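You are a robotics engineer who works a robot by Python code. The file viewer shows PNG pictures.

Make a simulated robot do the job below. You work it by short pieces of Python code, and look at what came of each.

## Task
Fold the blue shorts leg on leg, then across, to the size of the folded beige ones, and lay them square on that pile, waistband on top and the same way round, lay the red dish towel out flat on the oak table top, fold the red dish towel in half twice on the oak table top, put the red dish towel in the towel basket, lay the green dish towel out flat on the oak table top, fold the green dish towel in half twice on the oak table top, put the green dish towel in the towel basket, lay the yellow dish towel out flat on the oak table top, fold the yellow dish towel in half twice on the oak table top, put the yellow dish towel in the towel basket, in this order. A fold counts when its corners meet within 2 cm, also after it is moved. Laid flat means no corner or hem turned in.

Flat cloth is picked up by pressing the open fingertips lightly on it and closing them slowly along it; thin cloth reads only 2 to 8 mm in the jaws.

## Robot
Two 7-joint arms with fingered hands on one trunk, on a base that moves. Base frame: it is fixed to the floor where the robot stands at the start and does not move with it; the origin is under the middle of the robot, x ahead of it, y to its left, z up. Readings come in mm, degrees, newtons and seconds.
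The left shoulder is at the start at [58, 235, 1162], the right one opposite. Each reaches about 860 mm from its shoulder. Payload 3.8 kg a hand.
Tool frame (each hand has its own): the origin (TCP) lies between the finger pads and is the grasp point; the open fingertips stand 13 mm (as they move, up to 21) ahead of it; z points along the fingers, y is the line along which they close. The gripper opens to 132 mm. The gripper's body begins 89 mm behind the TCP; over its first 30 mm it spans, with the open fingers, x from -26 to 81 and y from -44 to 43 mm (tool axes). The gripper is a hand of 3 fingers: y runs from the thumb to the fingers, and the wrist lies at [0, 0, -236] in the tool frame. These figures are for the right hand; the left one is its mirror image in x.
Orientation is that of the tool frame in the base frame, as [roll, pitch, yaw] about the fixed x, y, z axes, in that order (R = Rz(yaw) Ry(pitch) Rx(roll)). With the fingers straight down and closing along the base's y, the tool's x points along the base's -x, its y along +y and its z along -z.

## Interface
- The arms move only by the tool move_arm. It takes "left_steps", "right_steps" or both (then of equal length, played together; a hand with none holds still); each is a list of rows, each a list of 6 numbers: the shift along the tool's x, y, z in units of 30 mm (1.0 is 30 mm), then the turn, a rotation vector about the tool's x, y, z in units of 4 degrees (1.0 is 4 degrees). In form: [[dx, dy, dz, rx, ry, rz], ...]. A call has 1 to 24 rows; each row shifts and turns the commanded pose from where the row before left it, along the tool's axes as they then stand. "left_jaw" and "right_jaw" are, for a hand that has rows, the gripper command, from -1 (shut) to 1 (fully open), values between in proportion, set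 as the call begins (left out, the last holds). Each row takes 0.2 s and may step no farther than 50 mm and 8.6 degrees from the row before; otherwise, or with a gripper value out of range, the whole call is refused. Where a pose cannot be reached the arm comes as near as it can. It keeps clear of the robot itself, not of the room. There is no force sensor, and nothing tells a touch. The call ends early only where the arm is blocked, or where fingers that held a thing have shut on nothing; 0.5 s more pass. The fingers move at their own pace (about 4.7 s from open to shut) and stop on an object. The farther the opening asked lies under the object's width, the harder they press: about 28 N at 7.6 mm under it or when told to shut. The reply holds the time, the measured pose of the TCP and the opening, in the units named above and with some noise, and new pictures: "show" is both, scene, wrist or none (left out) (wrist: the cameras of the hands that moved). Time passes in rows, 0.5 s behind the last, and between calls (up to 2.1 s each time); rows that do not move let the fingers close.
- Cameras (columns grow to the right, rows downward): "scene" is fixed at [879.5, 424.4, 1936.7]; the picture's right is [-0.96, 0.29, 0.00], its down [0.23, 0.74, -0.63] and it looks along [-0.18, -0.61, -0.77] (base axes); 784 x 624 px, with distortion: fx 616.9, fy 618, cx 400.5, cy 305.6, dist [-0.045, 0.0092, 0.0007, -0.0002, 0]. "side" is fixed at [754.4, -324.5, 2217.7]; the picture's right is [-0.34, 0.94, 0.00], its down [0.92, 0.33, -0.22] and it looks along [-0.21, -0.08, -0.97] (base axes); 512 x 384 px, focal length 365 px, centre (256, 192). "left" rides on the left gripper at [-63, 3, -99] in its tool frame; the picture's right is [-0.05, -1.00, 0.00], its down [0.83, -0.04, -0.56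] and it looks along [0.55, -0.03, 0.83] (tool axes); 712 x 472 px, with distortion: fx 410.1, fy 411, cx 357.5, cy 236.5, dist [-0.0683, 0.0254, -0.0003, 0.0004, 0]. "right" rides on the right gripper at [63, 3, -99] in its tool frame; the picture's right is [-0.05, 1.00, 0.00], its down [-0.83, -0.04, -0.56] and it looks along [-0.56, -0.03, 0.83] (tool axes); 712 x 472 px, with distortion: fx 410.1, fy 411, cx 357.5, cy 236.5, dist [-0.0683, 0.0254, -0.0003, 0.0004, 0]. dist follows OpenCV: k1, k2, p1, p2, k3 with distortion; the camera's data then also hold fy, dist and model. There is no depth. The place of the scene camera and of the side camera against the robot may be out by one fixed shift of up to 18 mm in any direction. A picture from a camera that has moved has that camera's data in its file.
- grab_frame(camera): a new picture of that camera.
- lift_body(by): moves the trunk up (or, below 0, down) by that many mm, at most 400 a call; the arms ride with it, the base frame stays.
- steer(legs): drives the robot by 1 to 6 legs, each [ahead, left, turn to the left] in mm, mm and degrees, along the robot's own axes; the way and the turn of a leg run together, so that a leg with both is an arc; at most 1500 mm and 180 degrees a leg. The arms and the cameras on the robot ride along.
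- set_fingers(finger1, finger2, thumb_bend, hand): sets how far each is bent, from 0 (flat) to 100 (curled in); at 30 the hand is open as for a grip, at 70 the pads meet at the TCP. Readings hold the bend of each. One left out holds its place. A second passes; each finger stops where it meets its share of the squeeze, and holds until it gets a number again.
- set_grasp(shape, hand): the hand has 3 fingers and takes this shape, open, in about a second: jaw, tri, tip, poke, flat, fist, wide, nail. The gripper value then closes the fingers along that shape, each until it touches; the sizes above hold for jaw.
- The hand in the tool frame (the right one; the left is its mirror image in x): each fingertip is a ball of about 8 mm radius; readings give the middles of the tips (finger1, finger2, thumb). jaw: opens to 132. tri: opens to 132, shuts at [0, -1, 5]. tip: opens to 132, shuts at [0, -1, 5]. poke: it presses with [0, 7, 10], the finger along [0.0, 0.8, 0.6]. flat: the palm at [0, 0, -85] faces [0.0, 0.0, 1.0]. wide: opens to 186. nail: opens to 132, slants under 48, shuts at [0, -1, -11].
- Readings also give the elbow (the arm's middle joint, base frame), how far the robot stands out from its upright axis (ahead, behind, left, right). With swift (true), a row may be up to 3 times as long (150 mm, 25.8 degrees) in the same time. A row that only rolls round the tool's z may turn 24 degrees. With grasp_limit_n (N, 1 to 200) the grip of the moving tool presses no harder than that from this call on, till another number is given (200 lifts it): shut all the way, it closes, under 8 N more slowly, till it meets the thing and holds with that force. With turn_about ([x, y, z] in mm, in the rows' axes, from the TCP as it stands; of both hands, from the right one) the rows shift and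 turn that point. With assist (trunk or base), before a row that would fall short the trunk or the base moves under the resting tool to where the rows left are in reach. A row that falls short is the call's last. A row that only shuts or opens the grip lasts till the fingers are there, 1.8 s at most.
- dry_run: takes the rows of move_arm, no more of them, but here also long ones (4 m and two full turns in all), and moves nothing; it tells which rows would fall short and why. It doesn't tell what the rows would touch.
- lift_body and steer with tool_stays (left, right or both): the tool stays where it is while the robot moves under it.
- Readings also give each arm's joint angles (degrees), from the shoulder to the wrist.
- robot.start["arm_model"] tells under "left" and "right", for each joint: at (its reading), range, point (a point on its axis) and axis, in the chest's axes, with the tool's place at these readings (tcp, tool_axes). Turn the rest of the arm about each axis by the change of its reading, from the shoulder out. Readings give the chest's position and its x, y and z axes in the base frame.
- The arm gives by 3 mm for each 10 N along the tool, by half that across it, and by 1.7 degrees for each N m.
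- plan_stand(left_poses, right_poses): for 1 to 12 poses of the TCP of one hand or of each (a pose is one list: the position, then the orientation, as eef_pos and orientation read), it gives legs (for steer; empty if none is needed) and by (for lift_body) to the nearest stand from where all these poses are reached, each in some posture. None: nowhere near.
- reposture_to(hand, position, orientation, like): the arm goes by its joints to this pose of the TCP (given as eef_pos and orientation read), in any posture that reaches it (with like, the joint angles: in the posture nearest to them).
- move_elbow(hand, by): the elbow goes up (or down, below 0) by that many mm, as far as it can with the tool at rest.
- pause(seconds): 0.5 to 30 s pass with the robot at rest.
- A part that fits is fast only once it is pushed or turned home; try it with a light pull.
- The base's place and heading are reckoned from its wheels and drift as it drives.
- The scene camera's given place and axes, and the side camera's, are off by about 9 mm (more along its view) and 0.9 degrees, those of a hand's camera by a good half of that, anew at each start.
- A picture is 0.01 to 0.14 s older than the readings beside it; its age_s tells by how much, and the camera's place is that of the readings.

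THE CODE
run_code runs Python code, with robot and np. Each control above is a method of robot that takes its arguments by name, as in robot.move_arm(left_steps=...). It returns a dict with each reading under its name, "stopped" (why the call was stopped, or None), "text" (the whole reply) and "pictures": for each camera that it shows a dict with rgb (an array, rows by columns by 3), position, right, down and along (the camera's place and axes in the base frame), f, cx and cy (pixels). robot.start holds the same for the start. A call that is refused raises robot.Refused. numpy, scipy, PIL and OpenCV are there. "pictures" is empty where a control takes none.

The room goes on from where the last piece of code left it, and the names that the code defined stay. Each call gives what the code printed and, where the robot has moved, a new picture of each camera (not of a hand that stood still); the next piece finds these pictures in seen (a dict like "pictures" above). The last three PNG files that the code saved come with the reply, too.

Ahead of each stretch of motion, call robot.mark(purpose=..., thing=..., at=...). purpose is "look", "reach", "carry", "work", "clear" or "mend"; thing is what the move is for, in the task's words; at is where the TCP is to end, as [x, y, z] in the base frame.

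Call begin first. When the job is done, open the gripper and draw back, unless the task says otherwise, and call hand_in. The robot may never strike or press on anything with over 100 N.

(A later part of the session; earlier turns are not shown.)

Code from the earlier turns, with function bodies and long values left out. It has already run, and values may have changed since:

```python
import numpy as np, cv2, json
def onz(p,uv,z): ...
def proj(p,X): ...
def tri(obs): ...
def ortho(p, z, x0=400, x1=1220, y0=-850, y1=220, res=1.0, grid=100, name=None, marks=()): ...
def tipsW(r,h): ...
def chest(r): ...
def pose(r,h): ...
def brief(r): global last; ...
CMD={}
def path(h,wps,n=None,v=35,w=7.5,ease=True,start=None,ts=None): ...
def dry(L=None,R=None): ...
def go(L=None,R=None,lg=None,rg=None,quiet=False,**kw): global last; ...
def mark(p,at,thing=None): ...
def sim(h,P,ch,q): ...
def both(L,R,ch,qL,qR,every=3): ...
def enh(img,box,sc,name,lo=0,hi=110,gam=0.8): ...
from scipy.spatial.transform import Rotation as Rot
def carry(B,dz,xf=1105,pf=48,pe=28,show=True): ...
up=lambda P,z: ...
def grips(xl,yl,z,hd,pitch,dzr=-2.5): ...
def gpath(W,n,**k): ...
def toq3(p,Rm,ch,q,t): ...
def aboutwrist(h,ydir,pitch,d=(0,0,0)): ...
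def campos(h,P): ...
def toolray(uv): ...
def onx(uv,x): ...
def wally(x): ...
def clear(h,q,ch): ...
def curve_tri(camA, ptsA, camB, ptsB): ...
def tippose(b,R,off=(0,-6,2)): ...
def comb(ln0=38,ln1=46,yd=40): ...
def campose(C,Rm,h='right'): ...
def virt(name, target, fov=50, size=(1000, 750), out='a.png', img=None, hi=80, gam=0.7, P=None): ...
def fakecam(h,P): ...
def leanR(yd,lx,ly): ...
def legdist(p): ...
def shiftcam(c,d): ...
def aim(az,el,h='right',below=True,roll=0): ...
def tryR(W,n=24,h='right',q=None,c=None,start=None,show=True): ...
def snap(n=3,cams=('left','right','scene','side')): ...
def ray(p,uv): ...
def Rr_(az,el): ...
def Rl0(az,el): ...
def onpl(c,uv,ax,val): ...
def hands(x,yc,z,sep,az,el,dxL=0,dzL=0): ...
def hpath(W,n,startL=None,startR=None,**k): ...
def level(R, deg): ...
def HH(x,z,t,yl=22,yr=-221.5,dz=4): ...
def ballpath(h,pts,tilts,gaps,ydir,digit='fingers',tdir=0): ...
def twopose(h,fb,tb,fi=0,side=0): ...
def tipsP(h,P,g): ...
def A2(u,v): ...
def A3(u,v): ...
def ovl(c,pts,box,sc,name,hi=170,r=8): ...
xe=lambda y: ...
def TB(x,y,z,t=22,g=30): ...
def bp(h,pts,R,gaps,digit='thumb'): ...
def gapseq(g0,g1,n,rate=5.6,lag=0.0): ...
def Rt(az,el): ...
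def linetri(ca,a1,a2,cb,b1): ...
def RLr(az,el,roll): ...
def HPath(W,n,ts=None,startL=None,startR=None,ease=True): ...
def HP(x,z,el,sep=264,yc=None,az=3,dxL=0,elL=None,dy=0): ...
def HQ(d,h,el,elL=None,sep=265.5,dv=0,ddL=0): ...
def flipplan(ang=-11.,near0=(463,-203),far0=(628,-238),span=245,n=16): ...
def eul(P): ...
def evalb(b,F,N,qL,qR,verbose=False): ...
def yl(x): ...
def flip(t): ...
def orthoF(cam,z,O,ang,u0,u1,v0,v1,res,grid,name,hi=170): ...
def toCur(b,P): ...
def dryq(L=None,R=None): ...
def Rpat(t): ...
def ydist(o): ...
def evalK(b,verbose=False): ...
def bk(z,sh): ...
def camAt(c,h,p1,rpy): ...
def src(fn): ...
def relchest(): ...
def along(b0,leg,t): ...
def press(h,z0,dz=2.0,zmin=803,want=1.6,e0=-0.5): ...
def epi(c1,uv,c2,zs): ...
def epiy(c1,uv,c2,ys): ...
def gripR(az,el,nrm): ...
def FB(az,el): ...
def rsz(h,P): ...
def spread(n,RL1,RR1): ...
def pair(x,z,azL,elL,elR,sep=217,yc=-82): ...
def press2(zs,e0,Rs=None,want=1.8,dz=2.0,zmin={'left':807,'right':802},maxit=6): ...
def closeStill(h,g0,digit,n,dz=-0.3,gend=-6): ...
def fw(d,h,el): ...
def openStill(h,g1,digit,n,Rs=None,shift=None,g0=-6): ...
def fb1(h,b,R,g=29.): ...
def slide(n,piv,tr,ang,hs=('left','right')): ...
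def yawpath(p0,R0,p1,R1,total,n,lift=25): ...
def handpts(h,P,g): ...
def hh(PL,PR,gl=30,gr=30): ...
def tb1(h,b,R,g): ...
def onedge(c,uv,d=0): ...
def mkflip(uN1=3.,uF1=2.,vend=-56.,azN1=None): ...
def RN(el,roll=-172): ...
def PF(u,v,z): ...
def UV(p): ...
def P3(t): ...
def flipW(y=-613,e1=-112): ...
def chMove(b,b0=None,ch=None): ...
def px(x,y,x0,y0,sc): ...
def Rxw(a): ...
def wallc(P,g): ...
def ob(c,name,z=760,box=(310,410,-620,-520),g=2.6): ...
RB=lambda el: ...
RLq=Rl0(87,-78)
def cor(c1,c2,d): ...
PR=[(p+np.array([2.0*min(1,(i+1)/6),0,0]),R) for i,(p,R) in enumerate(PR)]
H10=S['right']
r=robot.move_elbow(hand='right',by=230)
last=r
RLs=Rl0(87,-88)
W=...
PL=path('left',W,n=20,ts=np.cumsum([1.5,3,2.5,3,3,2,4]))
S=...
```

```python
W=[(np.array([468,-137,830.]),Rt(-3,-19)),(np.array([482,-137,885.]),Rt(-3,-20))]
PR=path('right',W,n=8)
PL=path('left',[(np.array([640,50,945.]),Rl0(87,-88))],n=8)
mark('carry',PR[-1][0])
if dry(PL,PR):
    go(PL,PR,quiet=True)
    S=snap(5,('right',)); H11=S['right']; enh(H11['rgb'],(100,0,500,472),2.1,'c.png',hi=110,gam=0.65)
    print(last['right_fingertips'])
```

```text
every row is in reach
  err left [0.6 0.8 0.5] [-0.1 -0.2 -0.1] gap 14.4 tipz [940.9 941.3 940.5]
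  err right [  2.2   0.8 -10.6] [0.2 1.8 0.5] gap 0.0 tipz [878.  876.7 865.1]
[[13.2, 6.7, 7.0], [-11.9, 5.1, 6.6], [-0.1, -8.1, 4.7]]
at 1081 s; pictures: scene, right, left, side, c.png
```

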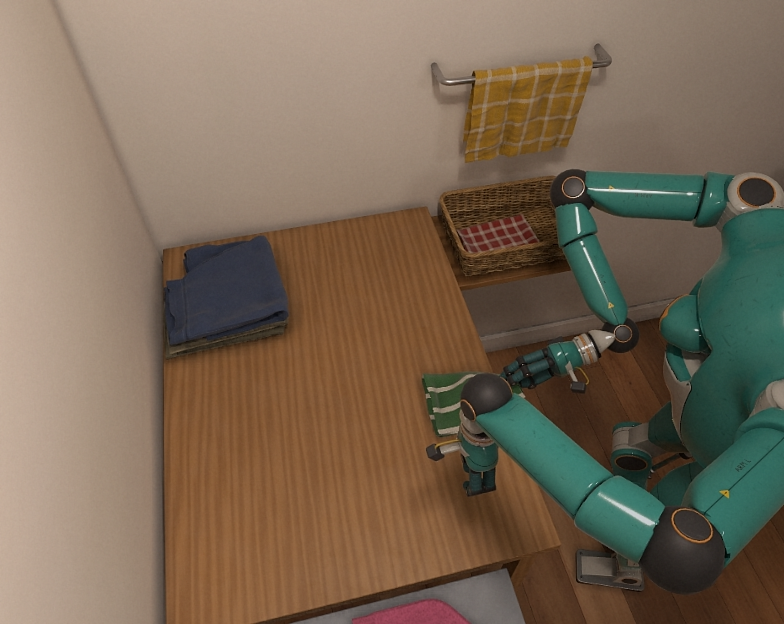

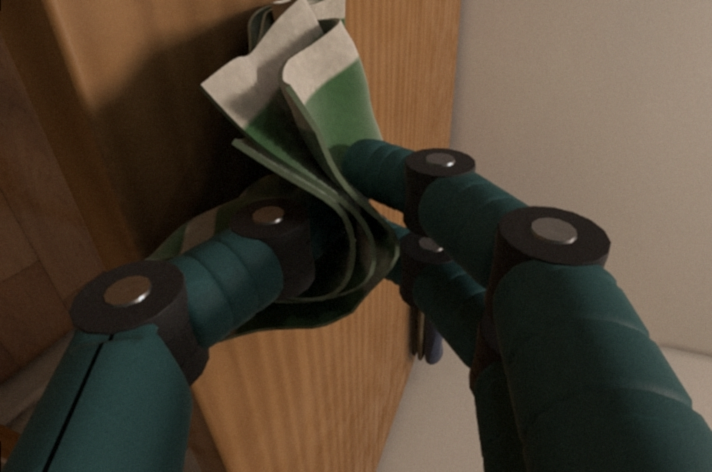

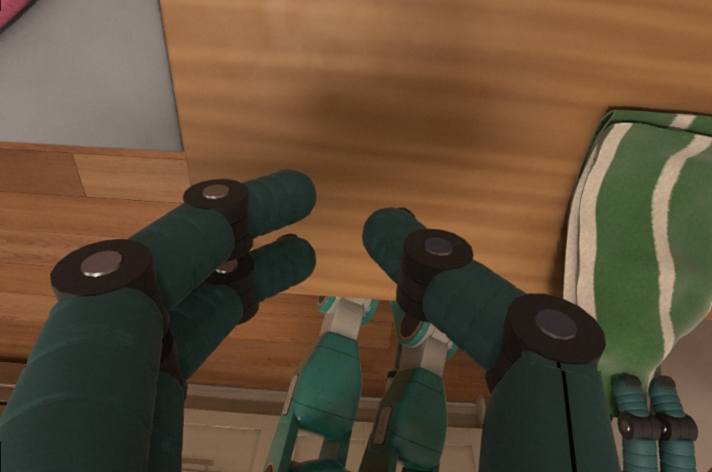

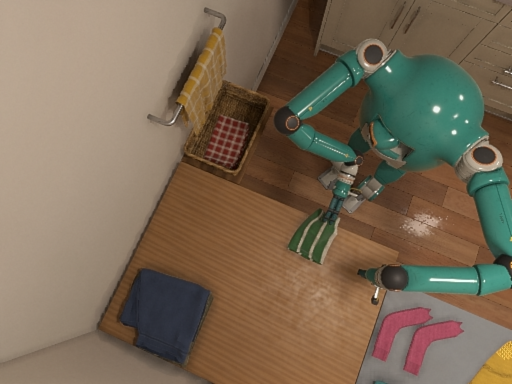

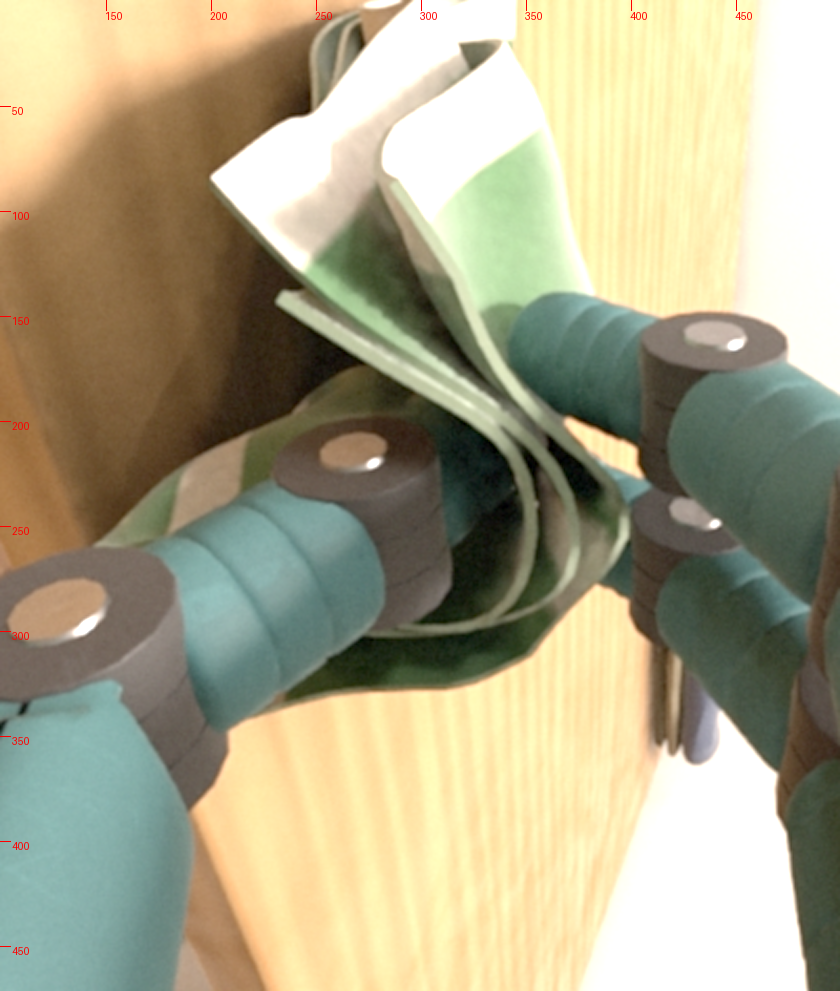

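```python
CMD['right']=pose(last,'right')
W=[(np.array([505,-138,935.]),Rt(-3,-34)),(np.array([520,-142,1000.]),Rt(-3,-48)),(np.array([505,-160,1025.]),Rt(-3,-55))]
PR=path('right',W,n=14)
# left camera looks toward -y, a little up from the front
def lookR(h,along,updir):
    a=np.array([0.55,-0.03,0.83]) if h=='left' else np.array([-0.56,-0.03,0.83]); a/=np.linalg.norm(a)
    d=np.array([0.83,-0.04,-0.56]) if h=='left' else np.array([-0.83,-0.04,-0.56]); d-=a*(a@d); d/=np.linalg.norm(d)
    A=np.array(along,float); A/=np.linalg.norm(A); D=-np.array(updir,float); D-=A*(A@D); D/=np.linalg.norm(D)
    return np.c_[A,D,np.cross(A,D)]@np.c_[a,d,np.cross(a,d)].T
ch=chest(last); qL=np.array(last['left_joint angles']); qR=np.array(last['right_joint angles'])
for al,upd in [((0.15,-1,-0.45),(0,0,-1)),((0.15,-1,-0.45),(0,0,1)),((0.15,-1,-0.5),(1,0,0)),((0.15,-1,-0.5),(-1,0,0))]:
    Rv=lookR('left',al,upd); camp=np.array([470,20,1030.]); pv=camp-Rv@np.array([-63,3,-99])
    PL=path('left',[(pv,Rv)],n=22); o=sim('left',PL,ch,qL)
    print(pv.round(),Rv[:,2].round(2),round(np.degrees(Rot.from_matrix(CMD['left'][1].T@Rv).magnitude())),round(o[-1][0]),o[-1][1].round(),hh([PL[-1]],[PR[-1]],14,0))
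```

```text
[485. -85. 980.] [ 0.1 -0.5 -0.8] 103 0 [112.  82. -91. 136. -98.  46. 119.] [11]
[486. -87. 984.] [ 0.1 -1.   0.2] 122 0 [  14.   59.  -25.  130. -147.   -8.  -78.] [43]
[488. -84. 978.] [ 0.7 -0.7 -0.3] 76 77 [  13.    3.   -7.  144. -164.   76.  -24.] [40]
[483. -85. 978.] [-0.4 -0.8 -0.4] 166 0 [ 97.  86. -98. 116.  -4.  36.  86.] [35]
at 1081 s; pictures: none, as the robot has not moved
```

```python
W=[(np.array([508,-138,935.]),Rt(-3,-34)),(np.array([525,-150,1000.]),Rt(-3,-50)),(np.array([505,-220,1040.]),Rt(-3,-62)),(np.array([470,-320,1045.]),Rt(-3,-72))]
PR=path('right',W,n=18)
if dry(None,PR):
    mark('carry',PR[-1][0])
    go(None,PR,quiet=True)
    S=snap(5,('right','scene','side')); H11=S['right']; enh(H11['rgb'],(60,0,520,472),2.0,'c.png',hi=120,gam=0.65)
    c=np.array(proj(S['scene'],np.array([[470,-320,960.]])))[0].astype(int)
    enh(S['scene']['rgb'],(c[0]-60,c[1]-65,c[0]+70,c[1]+65),6.5,'a.png',hi=180)
    c=np.array(proj(S['side'],np.array([[470,-320,980.]])))[0].astype(int)
    enh(S['side']['rgb'],(c[0]-35,c[1]-35,c[0]+35,c[1]+35),10,'b.png',hi=200)
    print(last['right_fingertips'])
```

```text
every row is in reach
  err right [-1.1 -0.7 -0.6] [ 0.   0.2 -0.3] gap 0.0 tipz [1039.8 1039.7 1037.4]
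[[13.2, 6.7, 7.0], [-11.9, 5.1, 6.6], [-0.1, -8.1, 4.7]]
at 1087 s; pictures: scene, right, side, c.png, a.png, b.png
```

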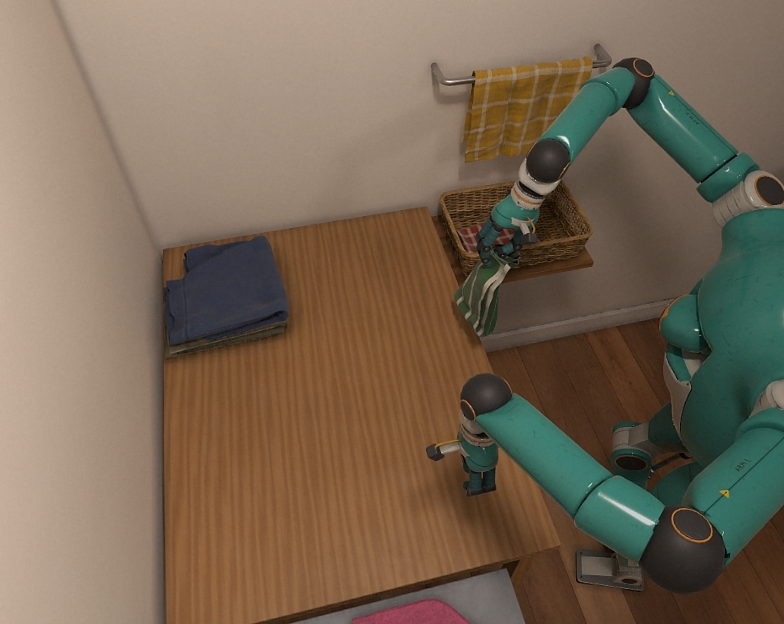

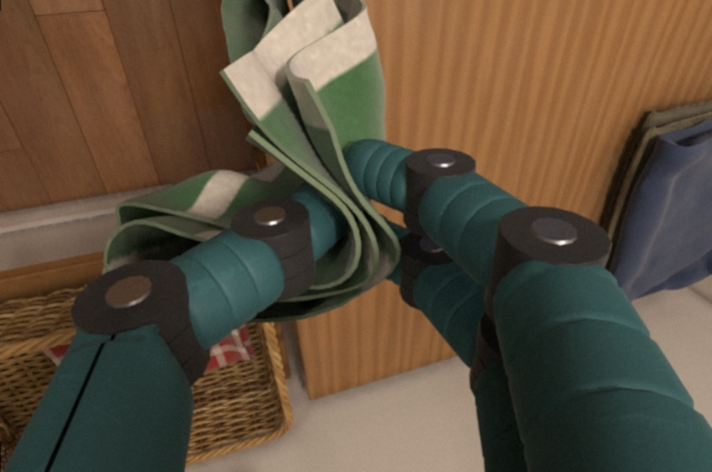

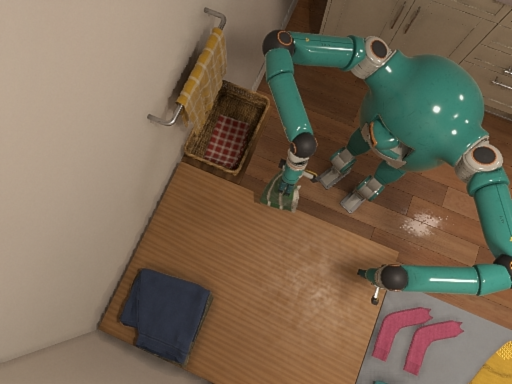

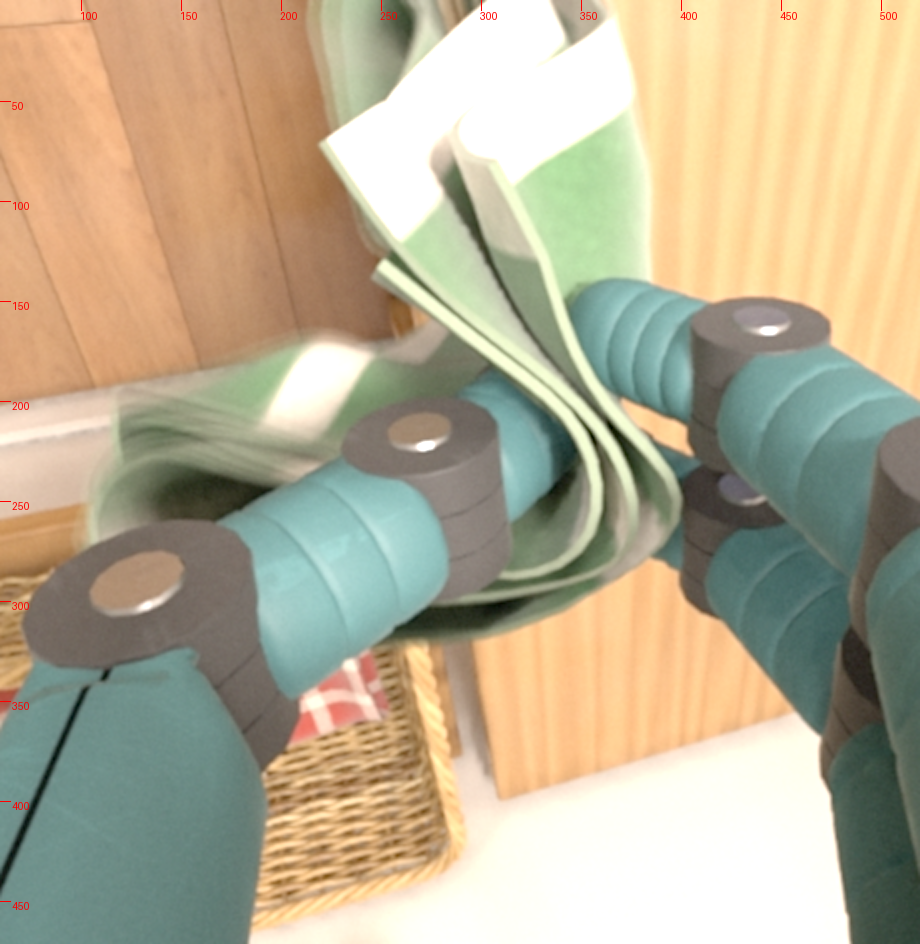

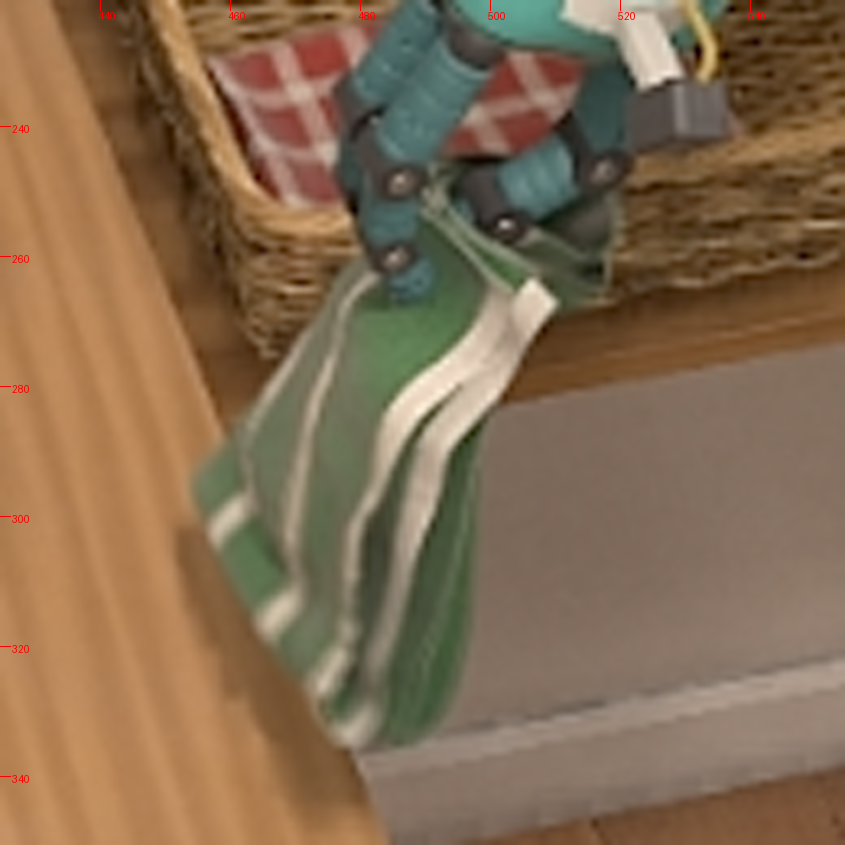

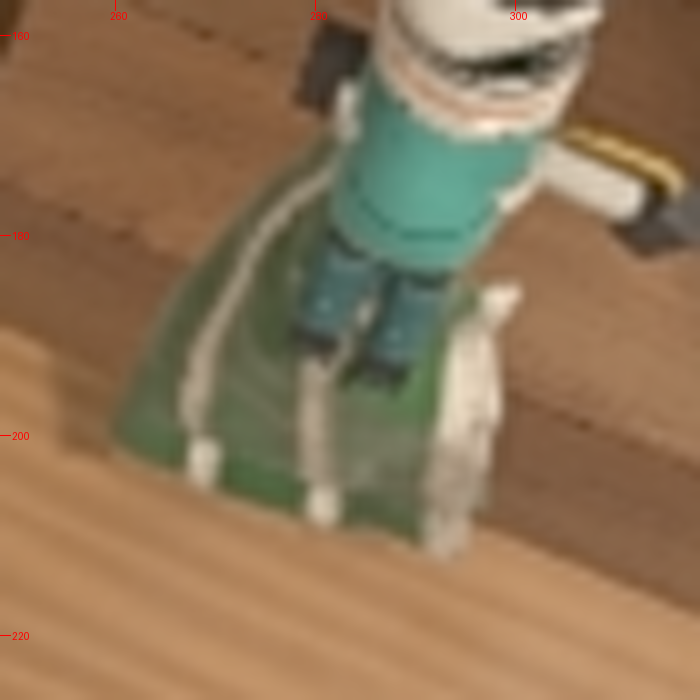

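```python
ch=chest(last); qL=np.array(last['left_joint angles']); qR=np.array(last['right_joint angles'])
tg=np.array([470,-315,1010.])
res=[]
for camp in ([350,-90,1060],[380,-60,1080],[400,-70,1040]):
    camp=np.array(camp,float); al=tg-camp; al/=np.linalg.norm(al)
    e1=np.cross(al,[0,0,1]); e1/=np.linalg.norm(e1); e2=np.cross(e1,al)
    for ph in range(0,360,30):
        upd=np.cos(np.radians(ph))*e2+np.sin(np.radians(ph))*e1
        for off in (22,):
            # put the target in the free upper part of the picture
            al2=al*np.cos(np.radians(off))-upd*np.sin(np.radians(off))
            Rv=lookR('left',al2,upd); pv=camp-Rv@np.array([-63,3,-99])
            ang=np.degrees(Rot.from_matrix(CMD['left'][1].T@Rv).magnitude())
            PL=path('left',[(pv,Rv)],n=20); o=sim('left',PL,ch,qL)
            if max(x[0] for x in o)<1: res.append((round(ang),camp.tolist(),ph,pv.round().tolist(),Rv[:,2].round(2).tolist(),o[-1][1].round().tolist(),o[-1][2].round().tolist(),hh([PL[-1]],[CMD['right']],14,0)[0],pv,Rv))
res.sort(key=lambda r:r[0])
for r_ in res[:8]: print(r_[:8])
```

```text
(163, [400.0, -70.0, 1040.0], 120, [465.0, -167.0, 1048.0], [0.1, -0.97, -0.21], [77.0, 78.0, -68.0, 141.0, 2.0, -26.0, 53.0], [519.0, 348.0, 1146.0], 67)
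at 1087 s; pictures: none, as the robot has not moved
```

```python
res=[]
for camp in ([350,-70,1100],[380,-50,1120],[420,-60,1090],[340,-110,1060]):
    camp=np.array(camp,float); al=tg-camp; al/=np.linalg.norm(al)
    e1=np.cross(al,[0,0,1]); e1/=np.linalg.norm(e1); e2=np.cross(e1,al)
    for ph in range(120,260,20):
        upd=np.cos(np.radians(ph))*e2+np.sin(np.radians(ph))*e1
        for off in (-20,):
            al2=al*np.cos(np.radians(off))-upd*np.sin(np.radians(off))
            Rv=lookR('left',al2,upd); pv=camp-Rv@np.array([-63,3,-99])
            ang=np.degrees(Rot.from_matrix(CMD['left'][1].T@Rv).magnitude())
            PL=path('left',[(pv,Rv)],n=20); o=sim('left',PL,ch,qL)
            if max(x[0] for x in o)<1: res.append((round(ang),camp.tolist(),ph,pv.round().tolist(),Rv[:,2].round(2).tolist(),o[-1][1].round().tolist(),o[-1][2].round().tolist(),hh([PL[-1]],[CMD['right']],14,0)[0],pv,Rv))
res.sort(key=lambda r:r[0])
for r_ in res[:10]: print(r_[:8])
```

```text
(90, [420.0, -60.0, 1090.0], 240, [475.0, -150.0, 1037.0], [0.77, -0.31, -0.56], [121.0, 41.0, -87.0, 137.0, -127.0, 107.0, 128.0], [519.0, 96.0, 1260.0], 82)
(91, [420.0, -60.0, 1090.0], 220, [465.0, -148.0, 1027.0], [0.58, -0.28, -0.77], [123.0, 48.0, -85.0, 133.0, -112.0, 91.0, 132.0], [522.0, 133.0, 1281.0], 79)
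(93, [380.0, -50.0, 1120.0], 240, [445.0, -127.0, 1060.0], [0.79, -0.16, -0.59], [132.0, 36.0, -88.0, 135.0, -108.0, 108.0, 137.0], [485.0, 70.0, 1314.0], 90)
(95, [420.0, -60.0, 1090.0], 200, [452.0, -149.0, 1020.0], [0.33, -0.29, -0.9], [125.0, 54.0, -87.0, 129.0, -98.0, 75.0, 132.0], [522.0, 170.0, 1296.0], 74)
(96, [380.0, -50.0, 1120.0], 220, [434.0, -127.0, 1050.0], [0.59, -0.14, -0.79], [131.0, 44.0, -85.0, 132.0, -97.0, 96.0, 140.0], [497.0, 110.0, 1320.0], 94)
(100, [350.0, -70.0, 1100.0], 240, [425.0, -141.0, 1045.0], [0.82, -0.09, -0.57], [133.0, 27.0, -90.0, 129.0, -104.0, 111.0, 148.0], [460.0, 25.0, 1309.0], 84)
(101, [380.0, -50.0, 1120.0], 200, [421.0, -128.0, 1043.0], [0.35, -0.17, -0.92], [132.0, 52.0, -86.0, 129.0, -87.0, 81.0, 141.0], [504.0, 153.0, 1328.0], 89)
(103, [420.0, -60.0, 1090.0], 180, [437.0, -151.0, 1017.0], [0.06, -0.33, -0.94], [126.0, 60.0, -90.0, 124.0, -82.0, 61.0, 128.0], [522.0, 202.0, 1300.0], 74)
(104, [350.0, -70.0, 1100.0], 220, [415.0, -142.0, 1035.0], [0.63, -0.11, -0.77], [131.0, 35.0, -85.0, 129.0, -98.0, 99.0, 152.0], [484.0, 66.0, 1311.0], 91)
(109, [350.0, -70.0, 1100.0], 200, [403.0, -146.0, 1028.0], [0.39, -0.17, -0.9], [132.0, 44.0, -86.0, 128.0, -91.0, 83.0, 155.0], [498.0, 114.0, 1321.0], 85)
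at 1087 s; pictures: none, as the robot has not moved
```

```python
pv,Rv=res[4][8],res[4][9]
PL=path('left',[(pv,Rv)],n=15)
both(PL,[CMD['right']]*15,ch,qL,qR,every=7); print(min(hh(PL,[CMD['right']]*15,14,0)),rsz('left',PL))
if dry(PL,None):
    mark('look',pv)
    go(PL,None,quiet=True)
    S=snap(4,('left','right')); L1=S['left']; R1=S['right']
    c=np.array(proj(L1,tg[None]))[0].astype(int); print(c)
    enh(L1['rgb'],(c[0]-150,max(0,c[1]-130),c[0]+190,min(472,c[1]+110)),3,'a.png',hi=130,gam=0.7)
```

```text
0 L 0 [633.  44. 949.] [108.  79. -91. 103. -78.  79. -16.] R 0 [ 470. -320. 1045.] [122.  63. -87. 106.  99. -72.  43.] elR [ 144. -475. 1283.] d 409
7 L 0 [ 530.  -45. 1001.] [118.  76. -88. 131. -95.  74.  65.] R 0 [ 470. -320. 1045.] [122.  63. -87. 106.  99. -72.  43.] elR [ 144. -475. 1283.] d 322
14 L 0 [ 434. -127. 1050.] [132.  44. -85. 132. -97.  96. 140.] R 0 [ 470. -320. 1045.] [122.  63. -87. 106.  99. -72.  43.] elR [ 144. -475. 1283.] d 239
94 ([10, 21, 21, 21, 21, 21, 21, 21, 21, 21, 21, 21, 21, 21, 10], [3.4, 6.8, 6.8, 6.8, 6.8, 6.8, 6.8, 6.8, 6.8, 6.8, 6.8, 6.8, 6.8, 6.8, 3.4])
every row is in reach
  err left [-0.1  1.   0.3] [ 0.1 -0.1 -0.1] gap 14.4 tipz [1035.6 1038.2 1055.6]
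[349 388]
at 1091 s; pictures: scene, left, side, a.png
```

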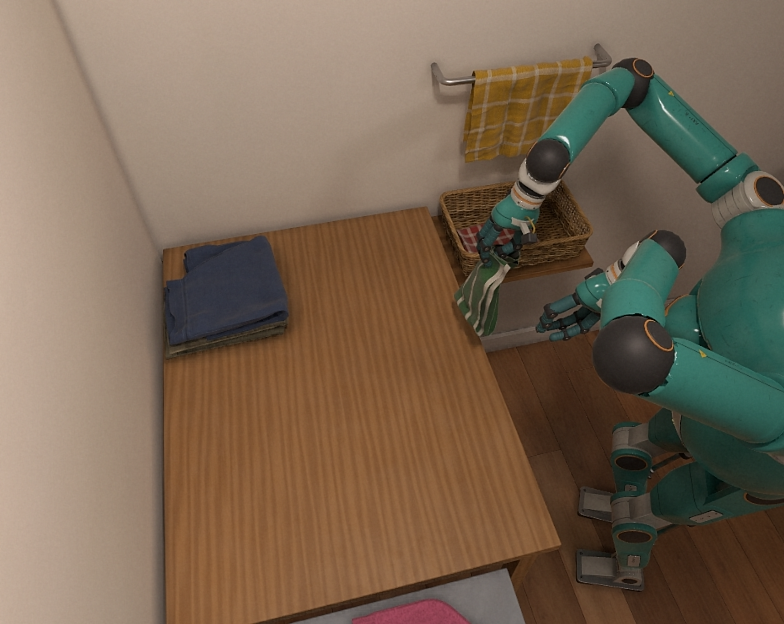

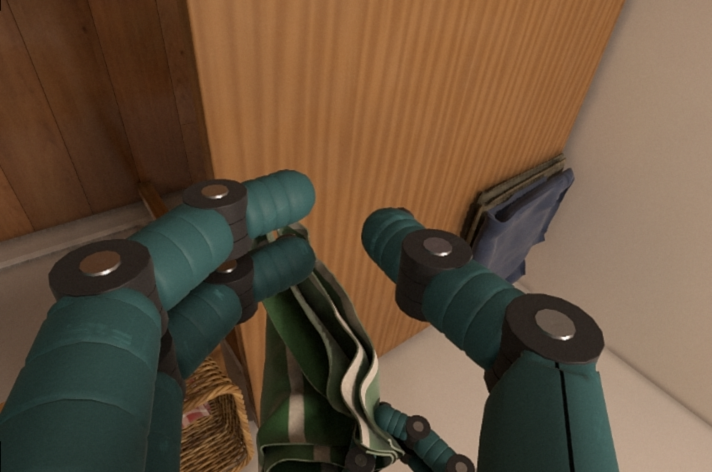

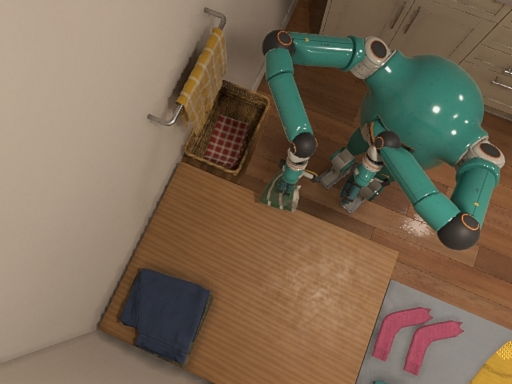

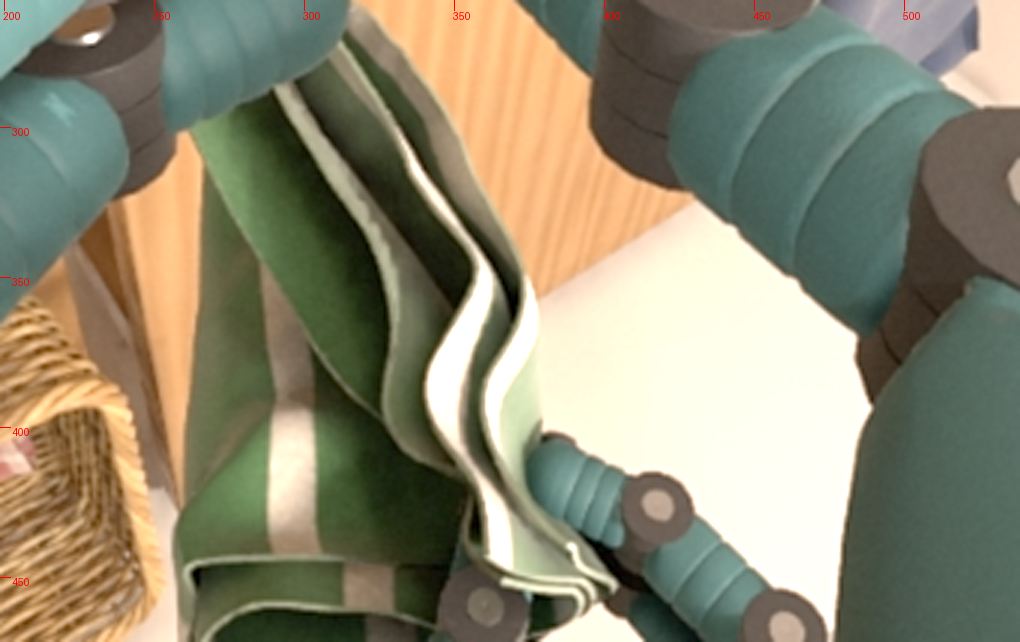

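```python
S=snap(10,('left',)); L1=S['left']
enh(L1['rgb'],(300,370,415,472),8.5,'a.png',hi=75,gam=0.6)
```

```text
at 1091 s; pictures: a.png
```

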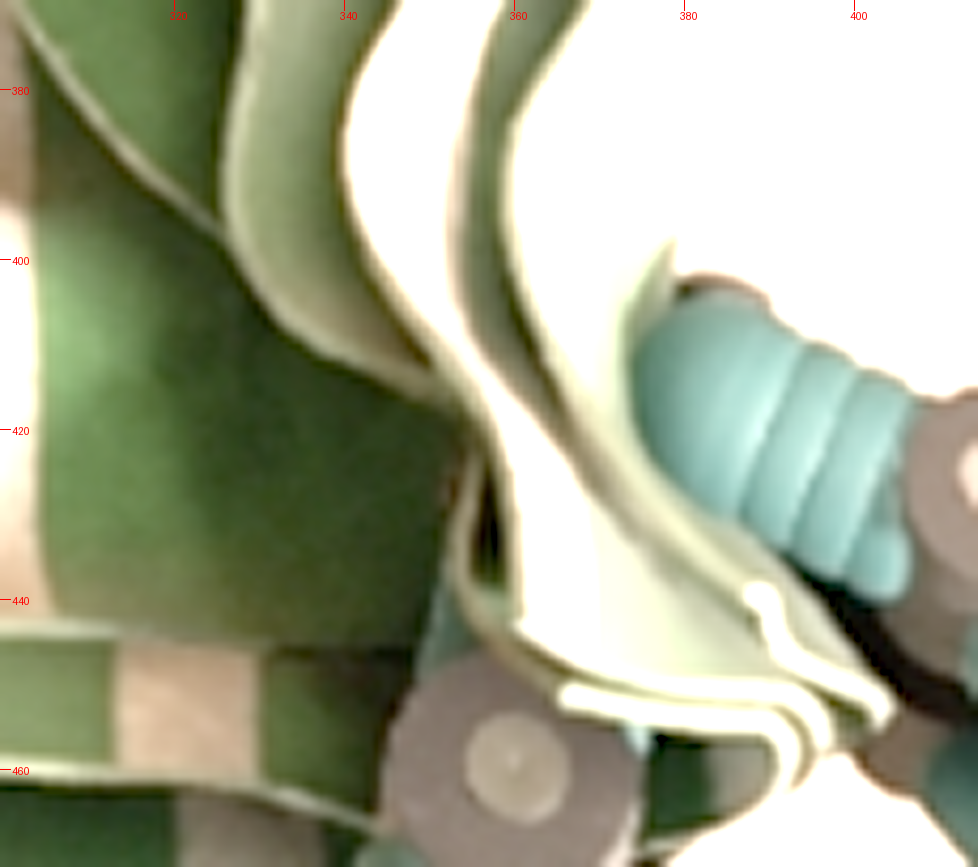

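```python
RC=lambda el,ln=-5: Rxw(ln)@Rt(-3,el)
W=[(np.array([425,-470,1052.]),Rt(-3,-80)),(np.array([335,-585,1052.]),RC(-88,-2))]
PR=path('right',W,n=12)
W2=[(np.array([235,-612,1020.]),RC(-90)),(np.array([165,-628,965.]),RC(-90)),(np.array([150,-630,922.]),RC(-91)),(np.array([192,-625,902.]),RC(-96)),(np.array([236,-618,874.]),RC(-102,-3)),(np.array([274,-611,843.]),RC(-108,0)),(np.array([298,-607,817.]),RC(-112,0))]
PR2=path('right',W2,n=24,start=PR[-1])
o=sim('right',PR+PR2,ch,np.array(last['right_joint angles']))
for x in o[::4]: print(x[4].round(),round(x[0]),x[1].round(),clear('right',x[1],ch),round(ydist(x)))
if dry(None,PR):
    mark('carry',[314,-606,790])
    go(None,PR,quiet=True)
    S=snap(5,('right','scene','side')); R2=S['right']
    c=np.array(proj(R2,np.array([[182,-557,752.]])))[0].astype(int); print(c)
    enh(R2['rgb'],(c[0]-50,max(0,c[1]-50),c[0]+50,c[1]+50),8,'a.png',hi=120,gam=0.7)
    enh(S['scene']['rgb'],(430,110,610,290),5,'b.png',hi=180)
```

```text
[ 468. -334. 1046.] 0 [121.  64. -87. 104. 100. -73.  40.] (178, 233, 401) 177
[ 438. -441. 1052.] 0 [119.  73. -88.  94. 106. -79.  21.] (154, 210, 293) 154
[ 384. -534. 1052.] 0 [117.  79. -89.  86. 107. -86.   5.] (140, 197, 202) 111
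[ 326. -588. 1051.] 0 [116.  85. -91.  84. 106. -90.  -4.] (101, 190, 149) 57
[ 256. -607. 1030.] 0 [114.  96. -92.  94. 103. -89.  -5.] (77, 186, 135) 38
[ 191. -623.  993.] 0 [110. 106. -95. 101. 101. -83.  -9.] (47, 193, 119) 22
[ 151. -630.  931.] 0 [ 104.  110. -101.  105.   98.  -73.  -12.] (37, 197, 109) 19
[ 206. -623.  894.] 0 [ 102.   95. -102.   95.   98.  -75.   -6.] (62, 178, 117) 28
[ 266. -612.  850.] 0 [  99.   75. -103.   75.  104.  -81.   -9.] (87, 183, 115) 29
every row is in reach
  err right [-1.3  0.1 -1.7] [ 0.   0.1 -0.2] gap 0.0 tipz [1043.1 1044.3 1045.3]
[168  20]
at 1096 s; pictures: scene, right, side, a.png, b.png
```

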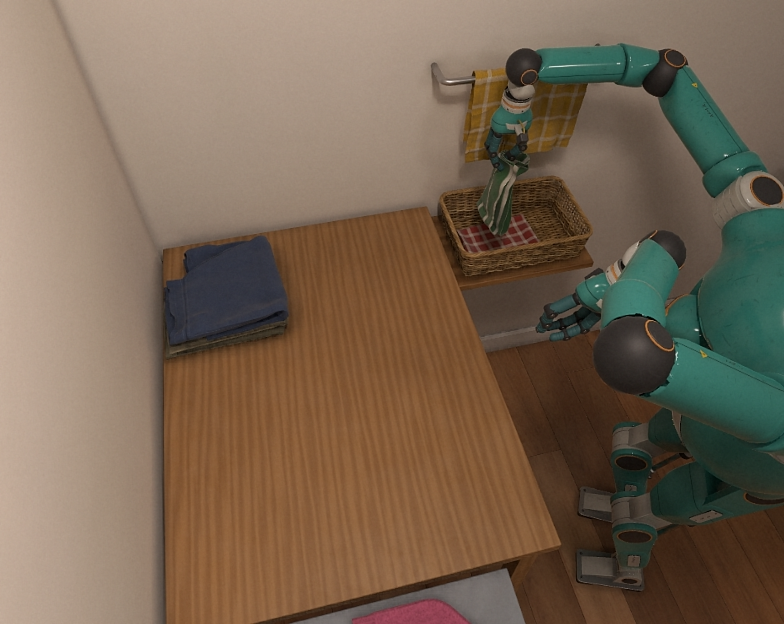

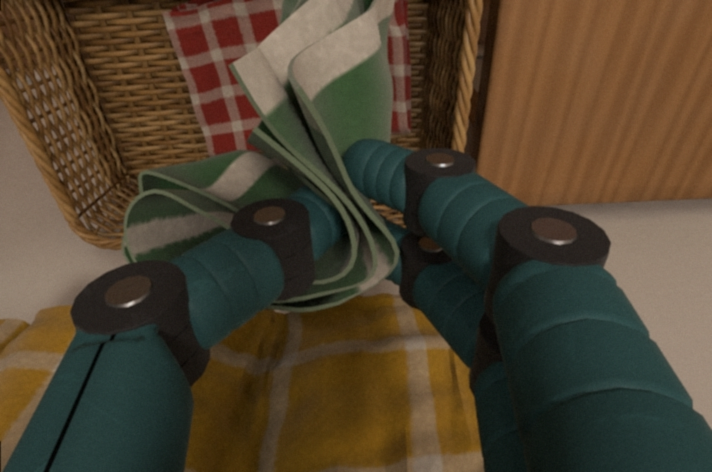

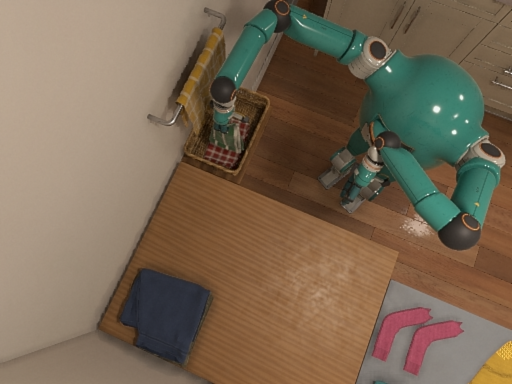

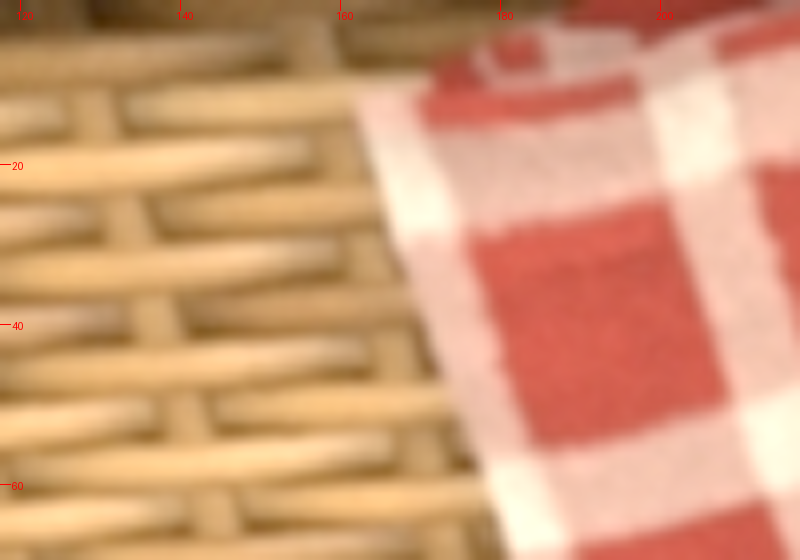

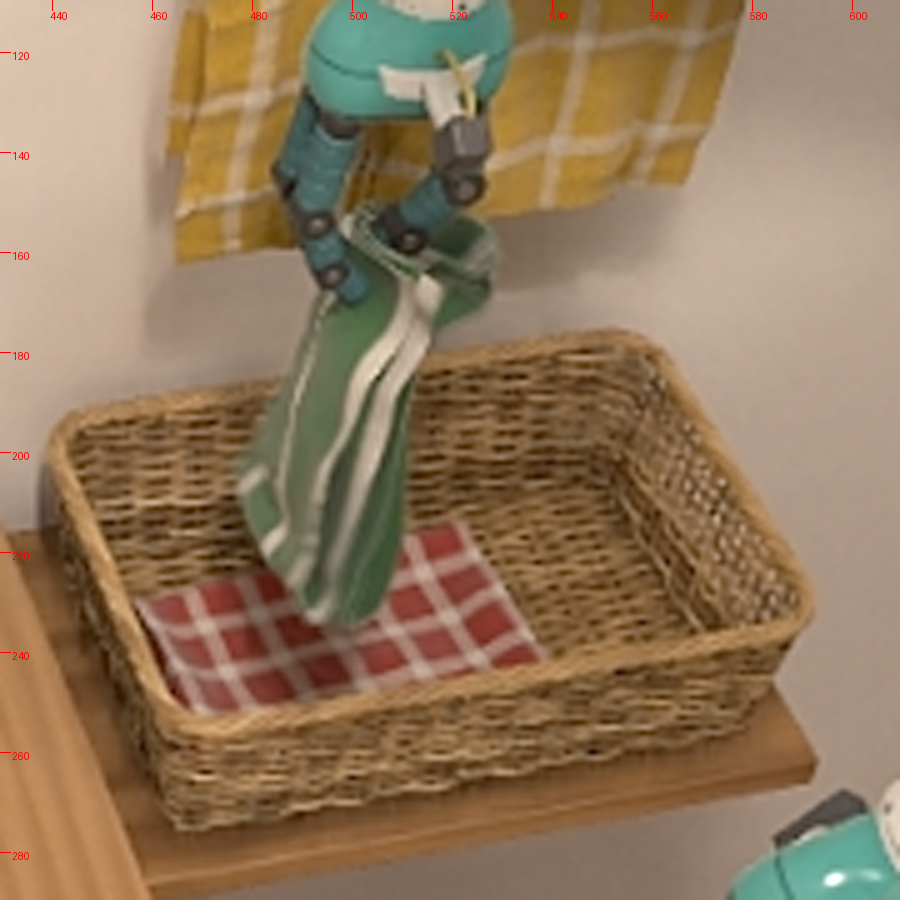

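```python
PR=path('right',[(np.array([305,-588,990.]),RC(-88,3))],n=6)
o=sim('right',PR,ch,np.array(last['right_joint angles'])); print(clear('right',o[-1][1],ch),ydist(o[-1]))
go(None,PR,quiet=True)
robot.pause(seconds=1.0)
S=snap(10,('right',)); R3=S['right']
c=np.array(proj(R3,np.array([[182,-552,752.]])))[0].astype(int); print(c)
enh(R3['rgb'],(c[0]-40,max(0,c[1]-40),c[0]+70,c[1]+40),8.5,'a.png',hi=110,gam=0.7)
c2=dict(R3); c2['rgb']=np.clip(R3['rgb']*2.2,0,255); ortho(c2,752,160,240,-590,-520,res=0.1,grid=10,name='b.png')
```

```text
(53, 182, 126) 44.53638973232549
  err right [-1.6  0.2 -1.7] [ 0.1  0.  -0.2] gap 0.0 tipz [982.2 981.2 983.3]
[183  45]
at 1099 s; pictures: scene, right, side, a.png, b.png
```

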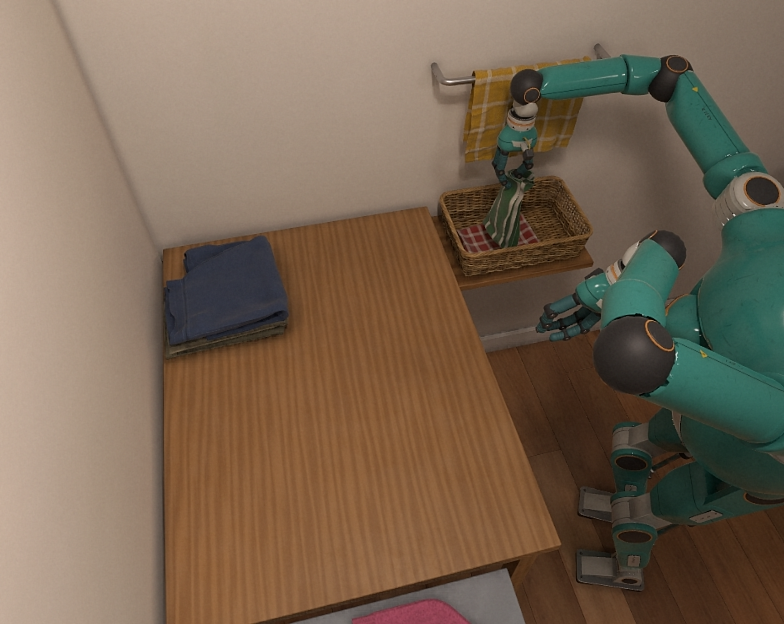

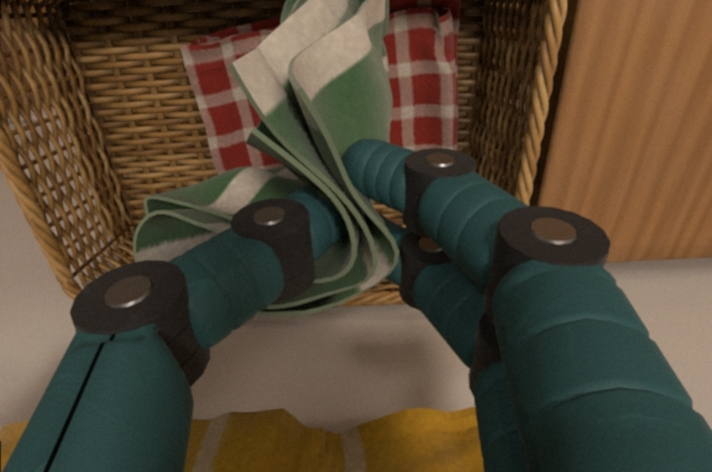

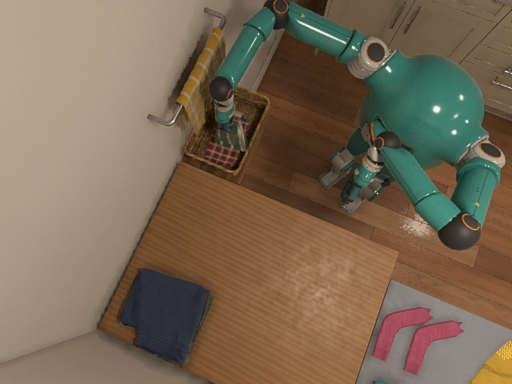

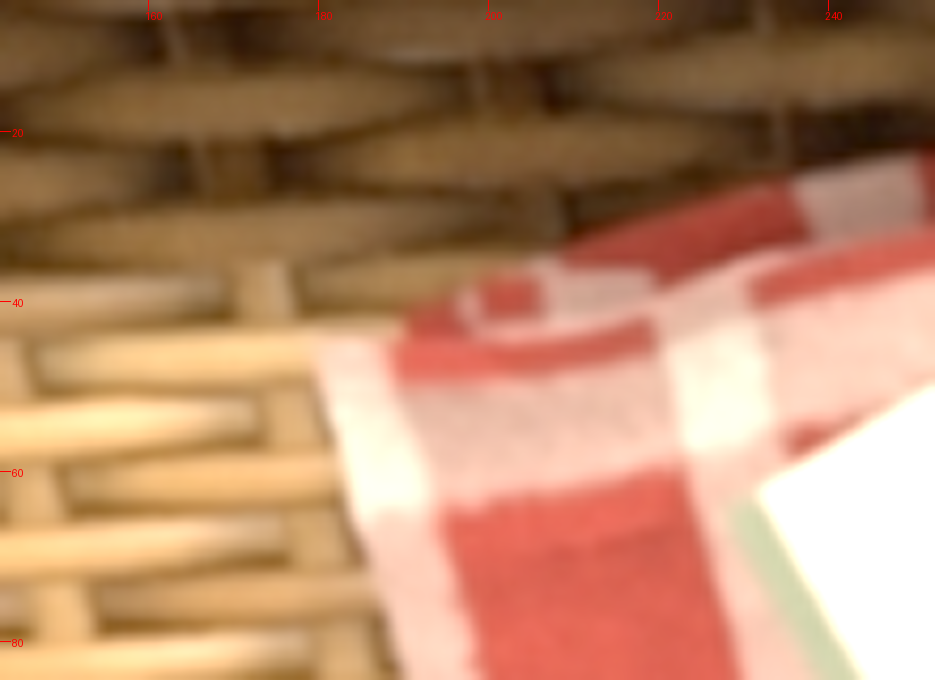

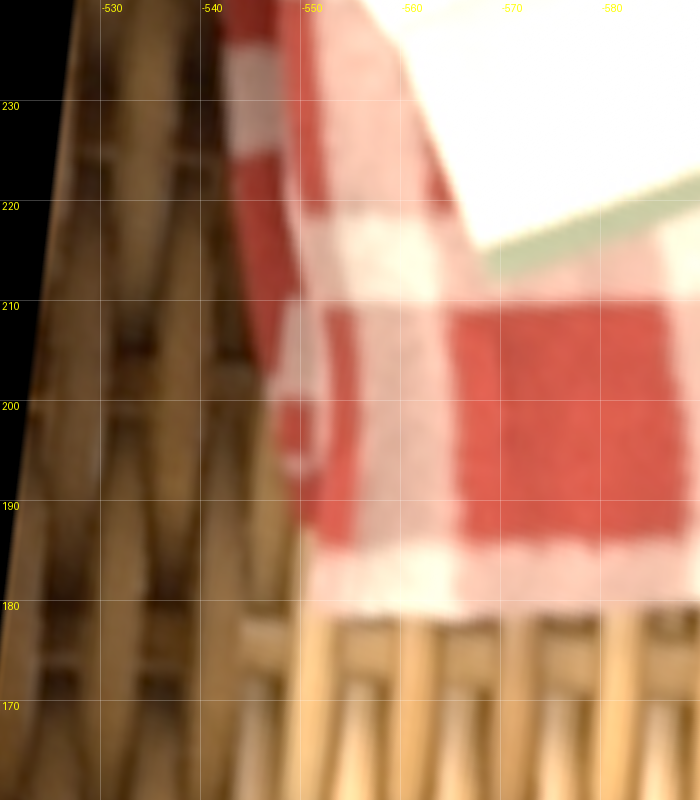

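```python
S=snap(3,('scene','side'))
enh(S['scene']['rgb'],(470,160,550,260),8,'a.png',hi=170)
enh(S['side']['rgb'],(205,105,265,165),12,'b.png',hi=170)
tp=tipsW(last,'right'); print(tp.round(), np.round(proj(S['scene'],tp)),np.round(proj(S['side'],tp)))
```

```text
[[ 311. -575.  982.]
 [ 308. -600.  981.]
 [ 295. -587.  983.]] [[510. 187.]
 [507. 181.]
 [514. 182.]] [[232. 128.]
 [226. 125.]
 [230. 123.]]
at 1099 s; pictures: a.png, b.png
```

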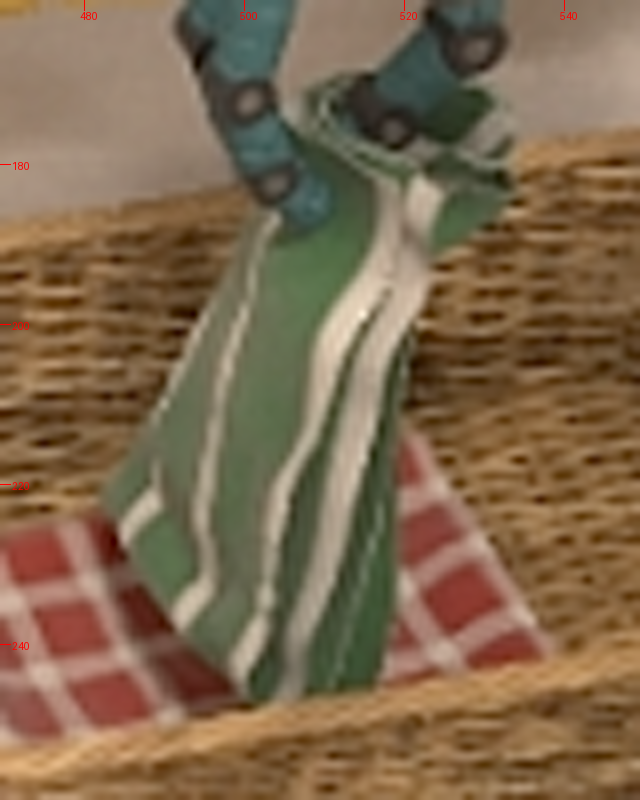

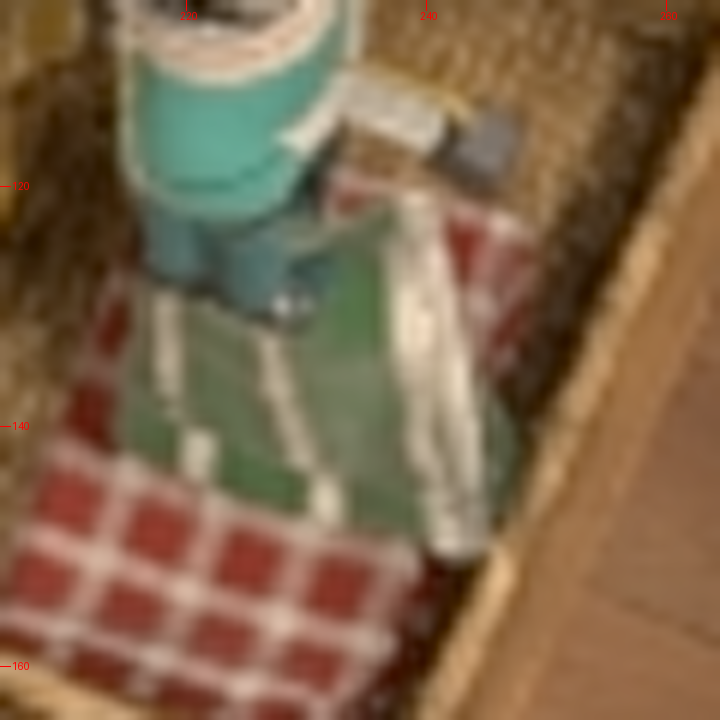

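```python
for a,b in [((482,222),(214,141.5)),((504,249),(242,150.5)),((510,187),(229.5,130.5))]:
    X,e=tri([(S['scene'],a),(S['side'],b)]); print(X.round(),np.round(e,1), onz(S['side'],b,805).round(), onz(S['scene'],a,805).round())
```

```text
[ 324. -661.  797.] [1.3 1.3] [ 325. -659.  805.] [ 329. -653.  805.]
[ 321. -535.  817.] [4. 4.] [ 322. -538.  805.] [ 311. -545.  805.]
[ 315. -578.  979.] [6.2 6.2] [ 258. -616.  805.] [ 202. -764.  805.]
at 1099 s; pictures: none, as the robot has not moved
```

```python
W1=[(np.array([215,-605,975.]),RC(-89,-2)),(np.array([135,-615,958.]),RC(-90,-4)),(np.array([118,-616,946.]),RC(-90,-4))]
P1=path('right',W1,n=10)
W2=[(np.array([140,-616,928.]),RC(-92,-4)),(np.array([195,-613,908.]),RC(-97,-3)),(np.array([240,-609,880.]),RC(-103,-2)),(np.array([277,-605,846.]),RC(-108,0)),(np.array([303,-602,817.]),RC(-112,0))]
P2=path('right',W2,n=14,start=P1[-1])
o=sim('right',P1+P2,ch,np.array(last['right_joint angles'])); print(min(clear('right',x[1],ch)[0] for x in o),min(ydist(x) for x in o),max(x[0] for x in o))
if dry(None,P1+P2):
    go(None,P1+P2,quiet=True)
    S=snap(3)
    enh(S['scene']['rgb'],(430,150,610,290),5,'a.png',hi=180)
    enh(S['side']['rgb'],(175,75,285,185),7,'b.png',hi=180)
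    enh(S['right']['rgb'],(0,0,712,472),1.4,'c.png',hi=110)
```

```text
41 31.05682614641762 0.19008403493171633
every row is in reach
  err right [-1.   2.1 -1.7] [ 0.1 -0.  -0.1] gap 0.0 tipz [806.3 807.2 814. ]
at 1104 s; pictures: scene, right, side, a.png, b.png, c.png
```

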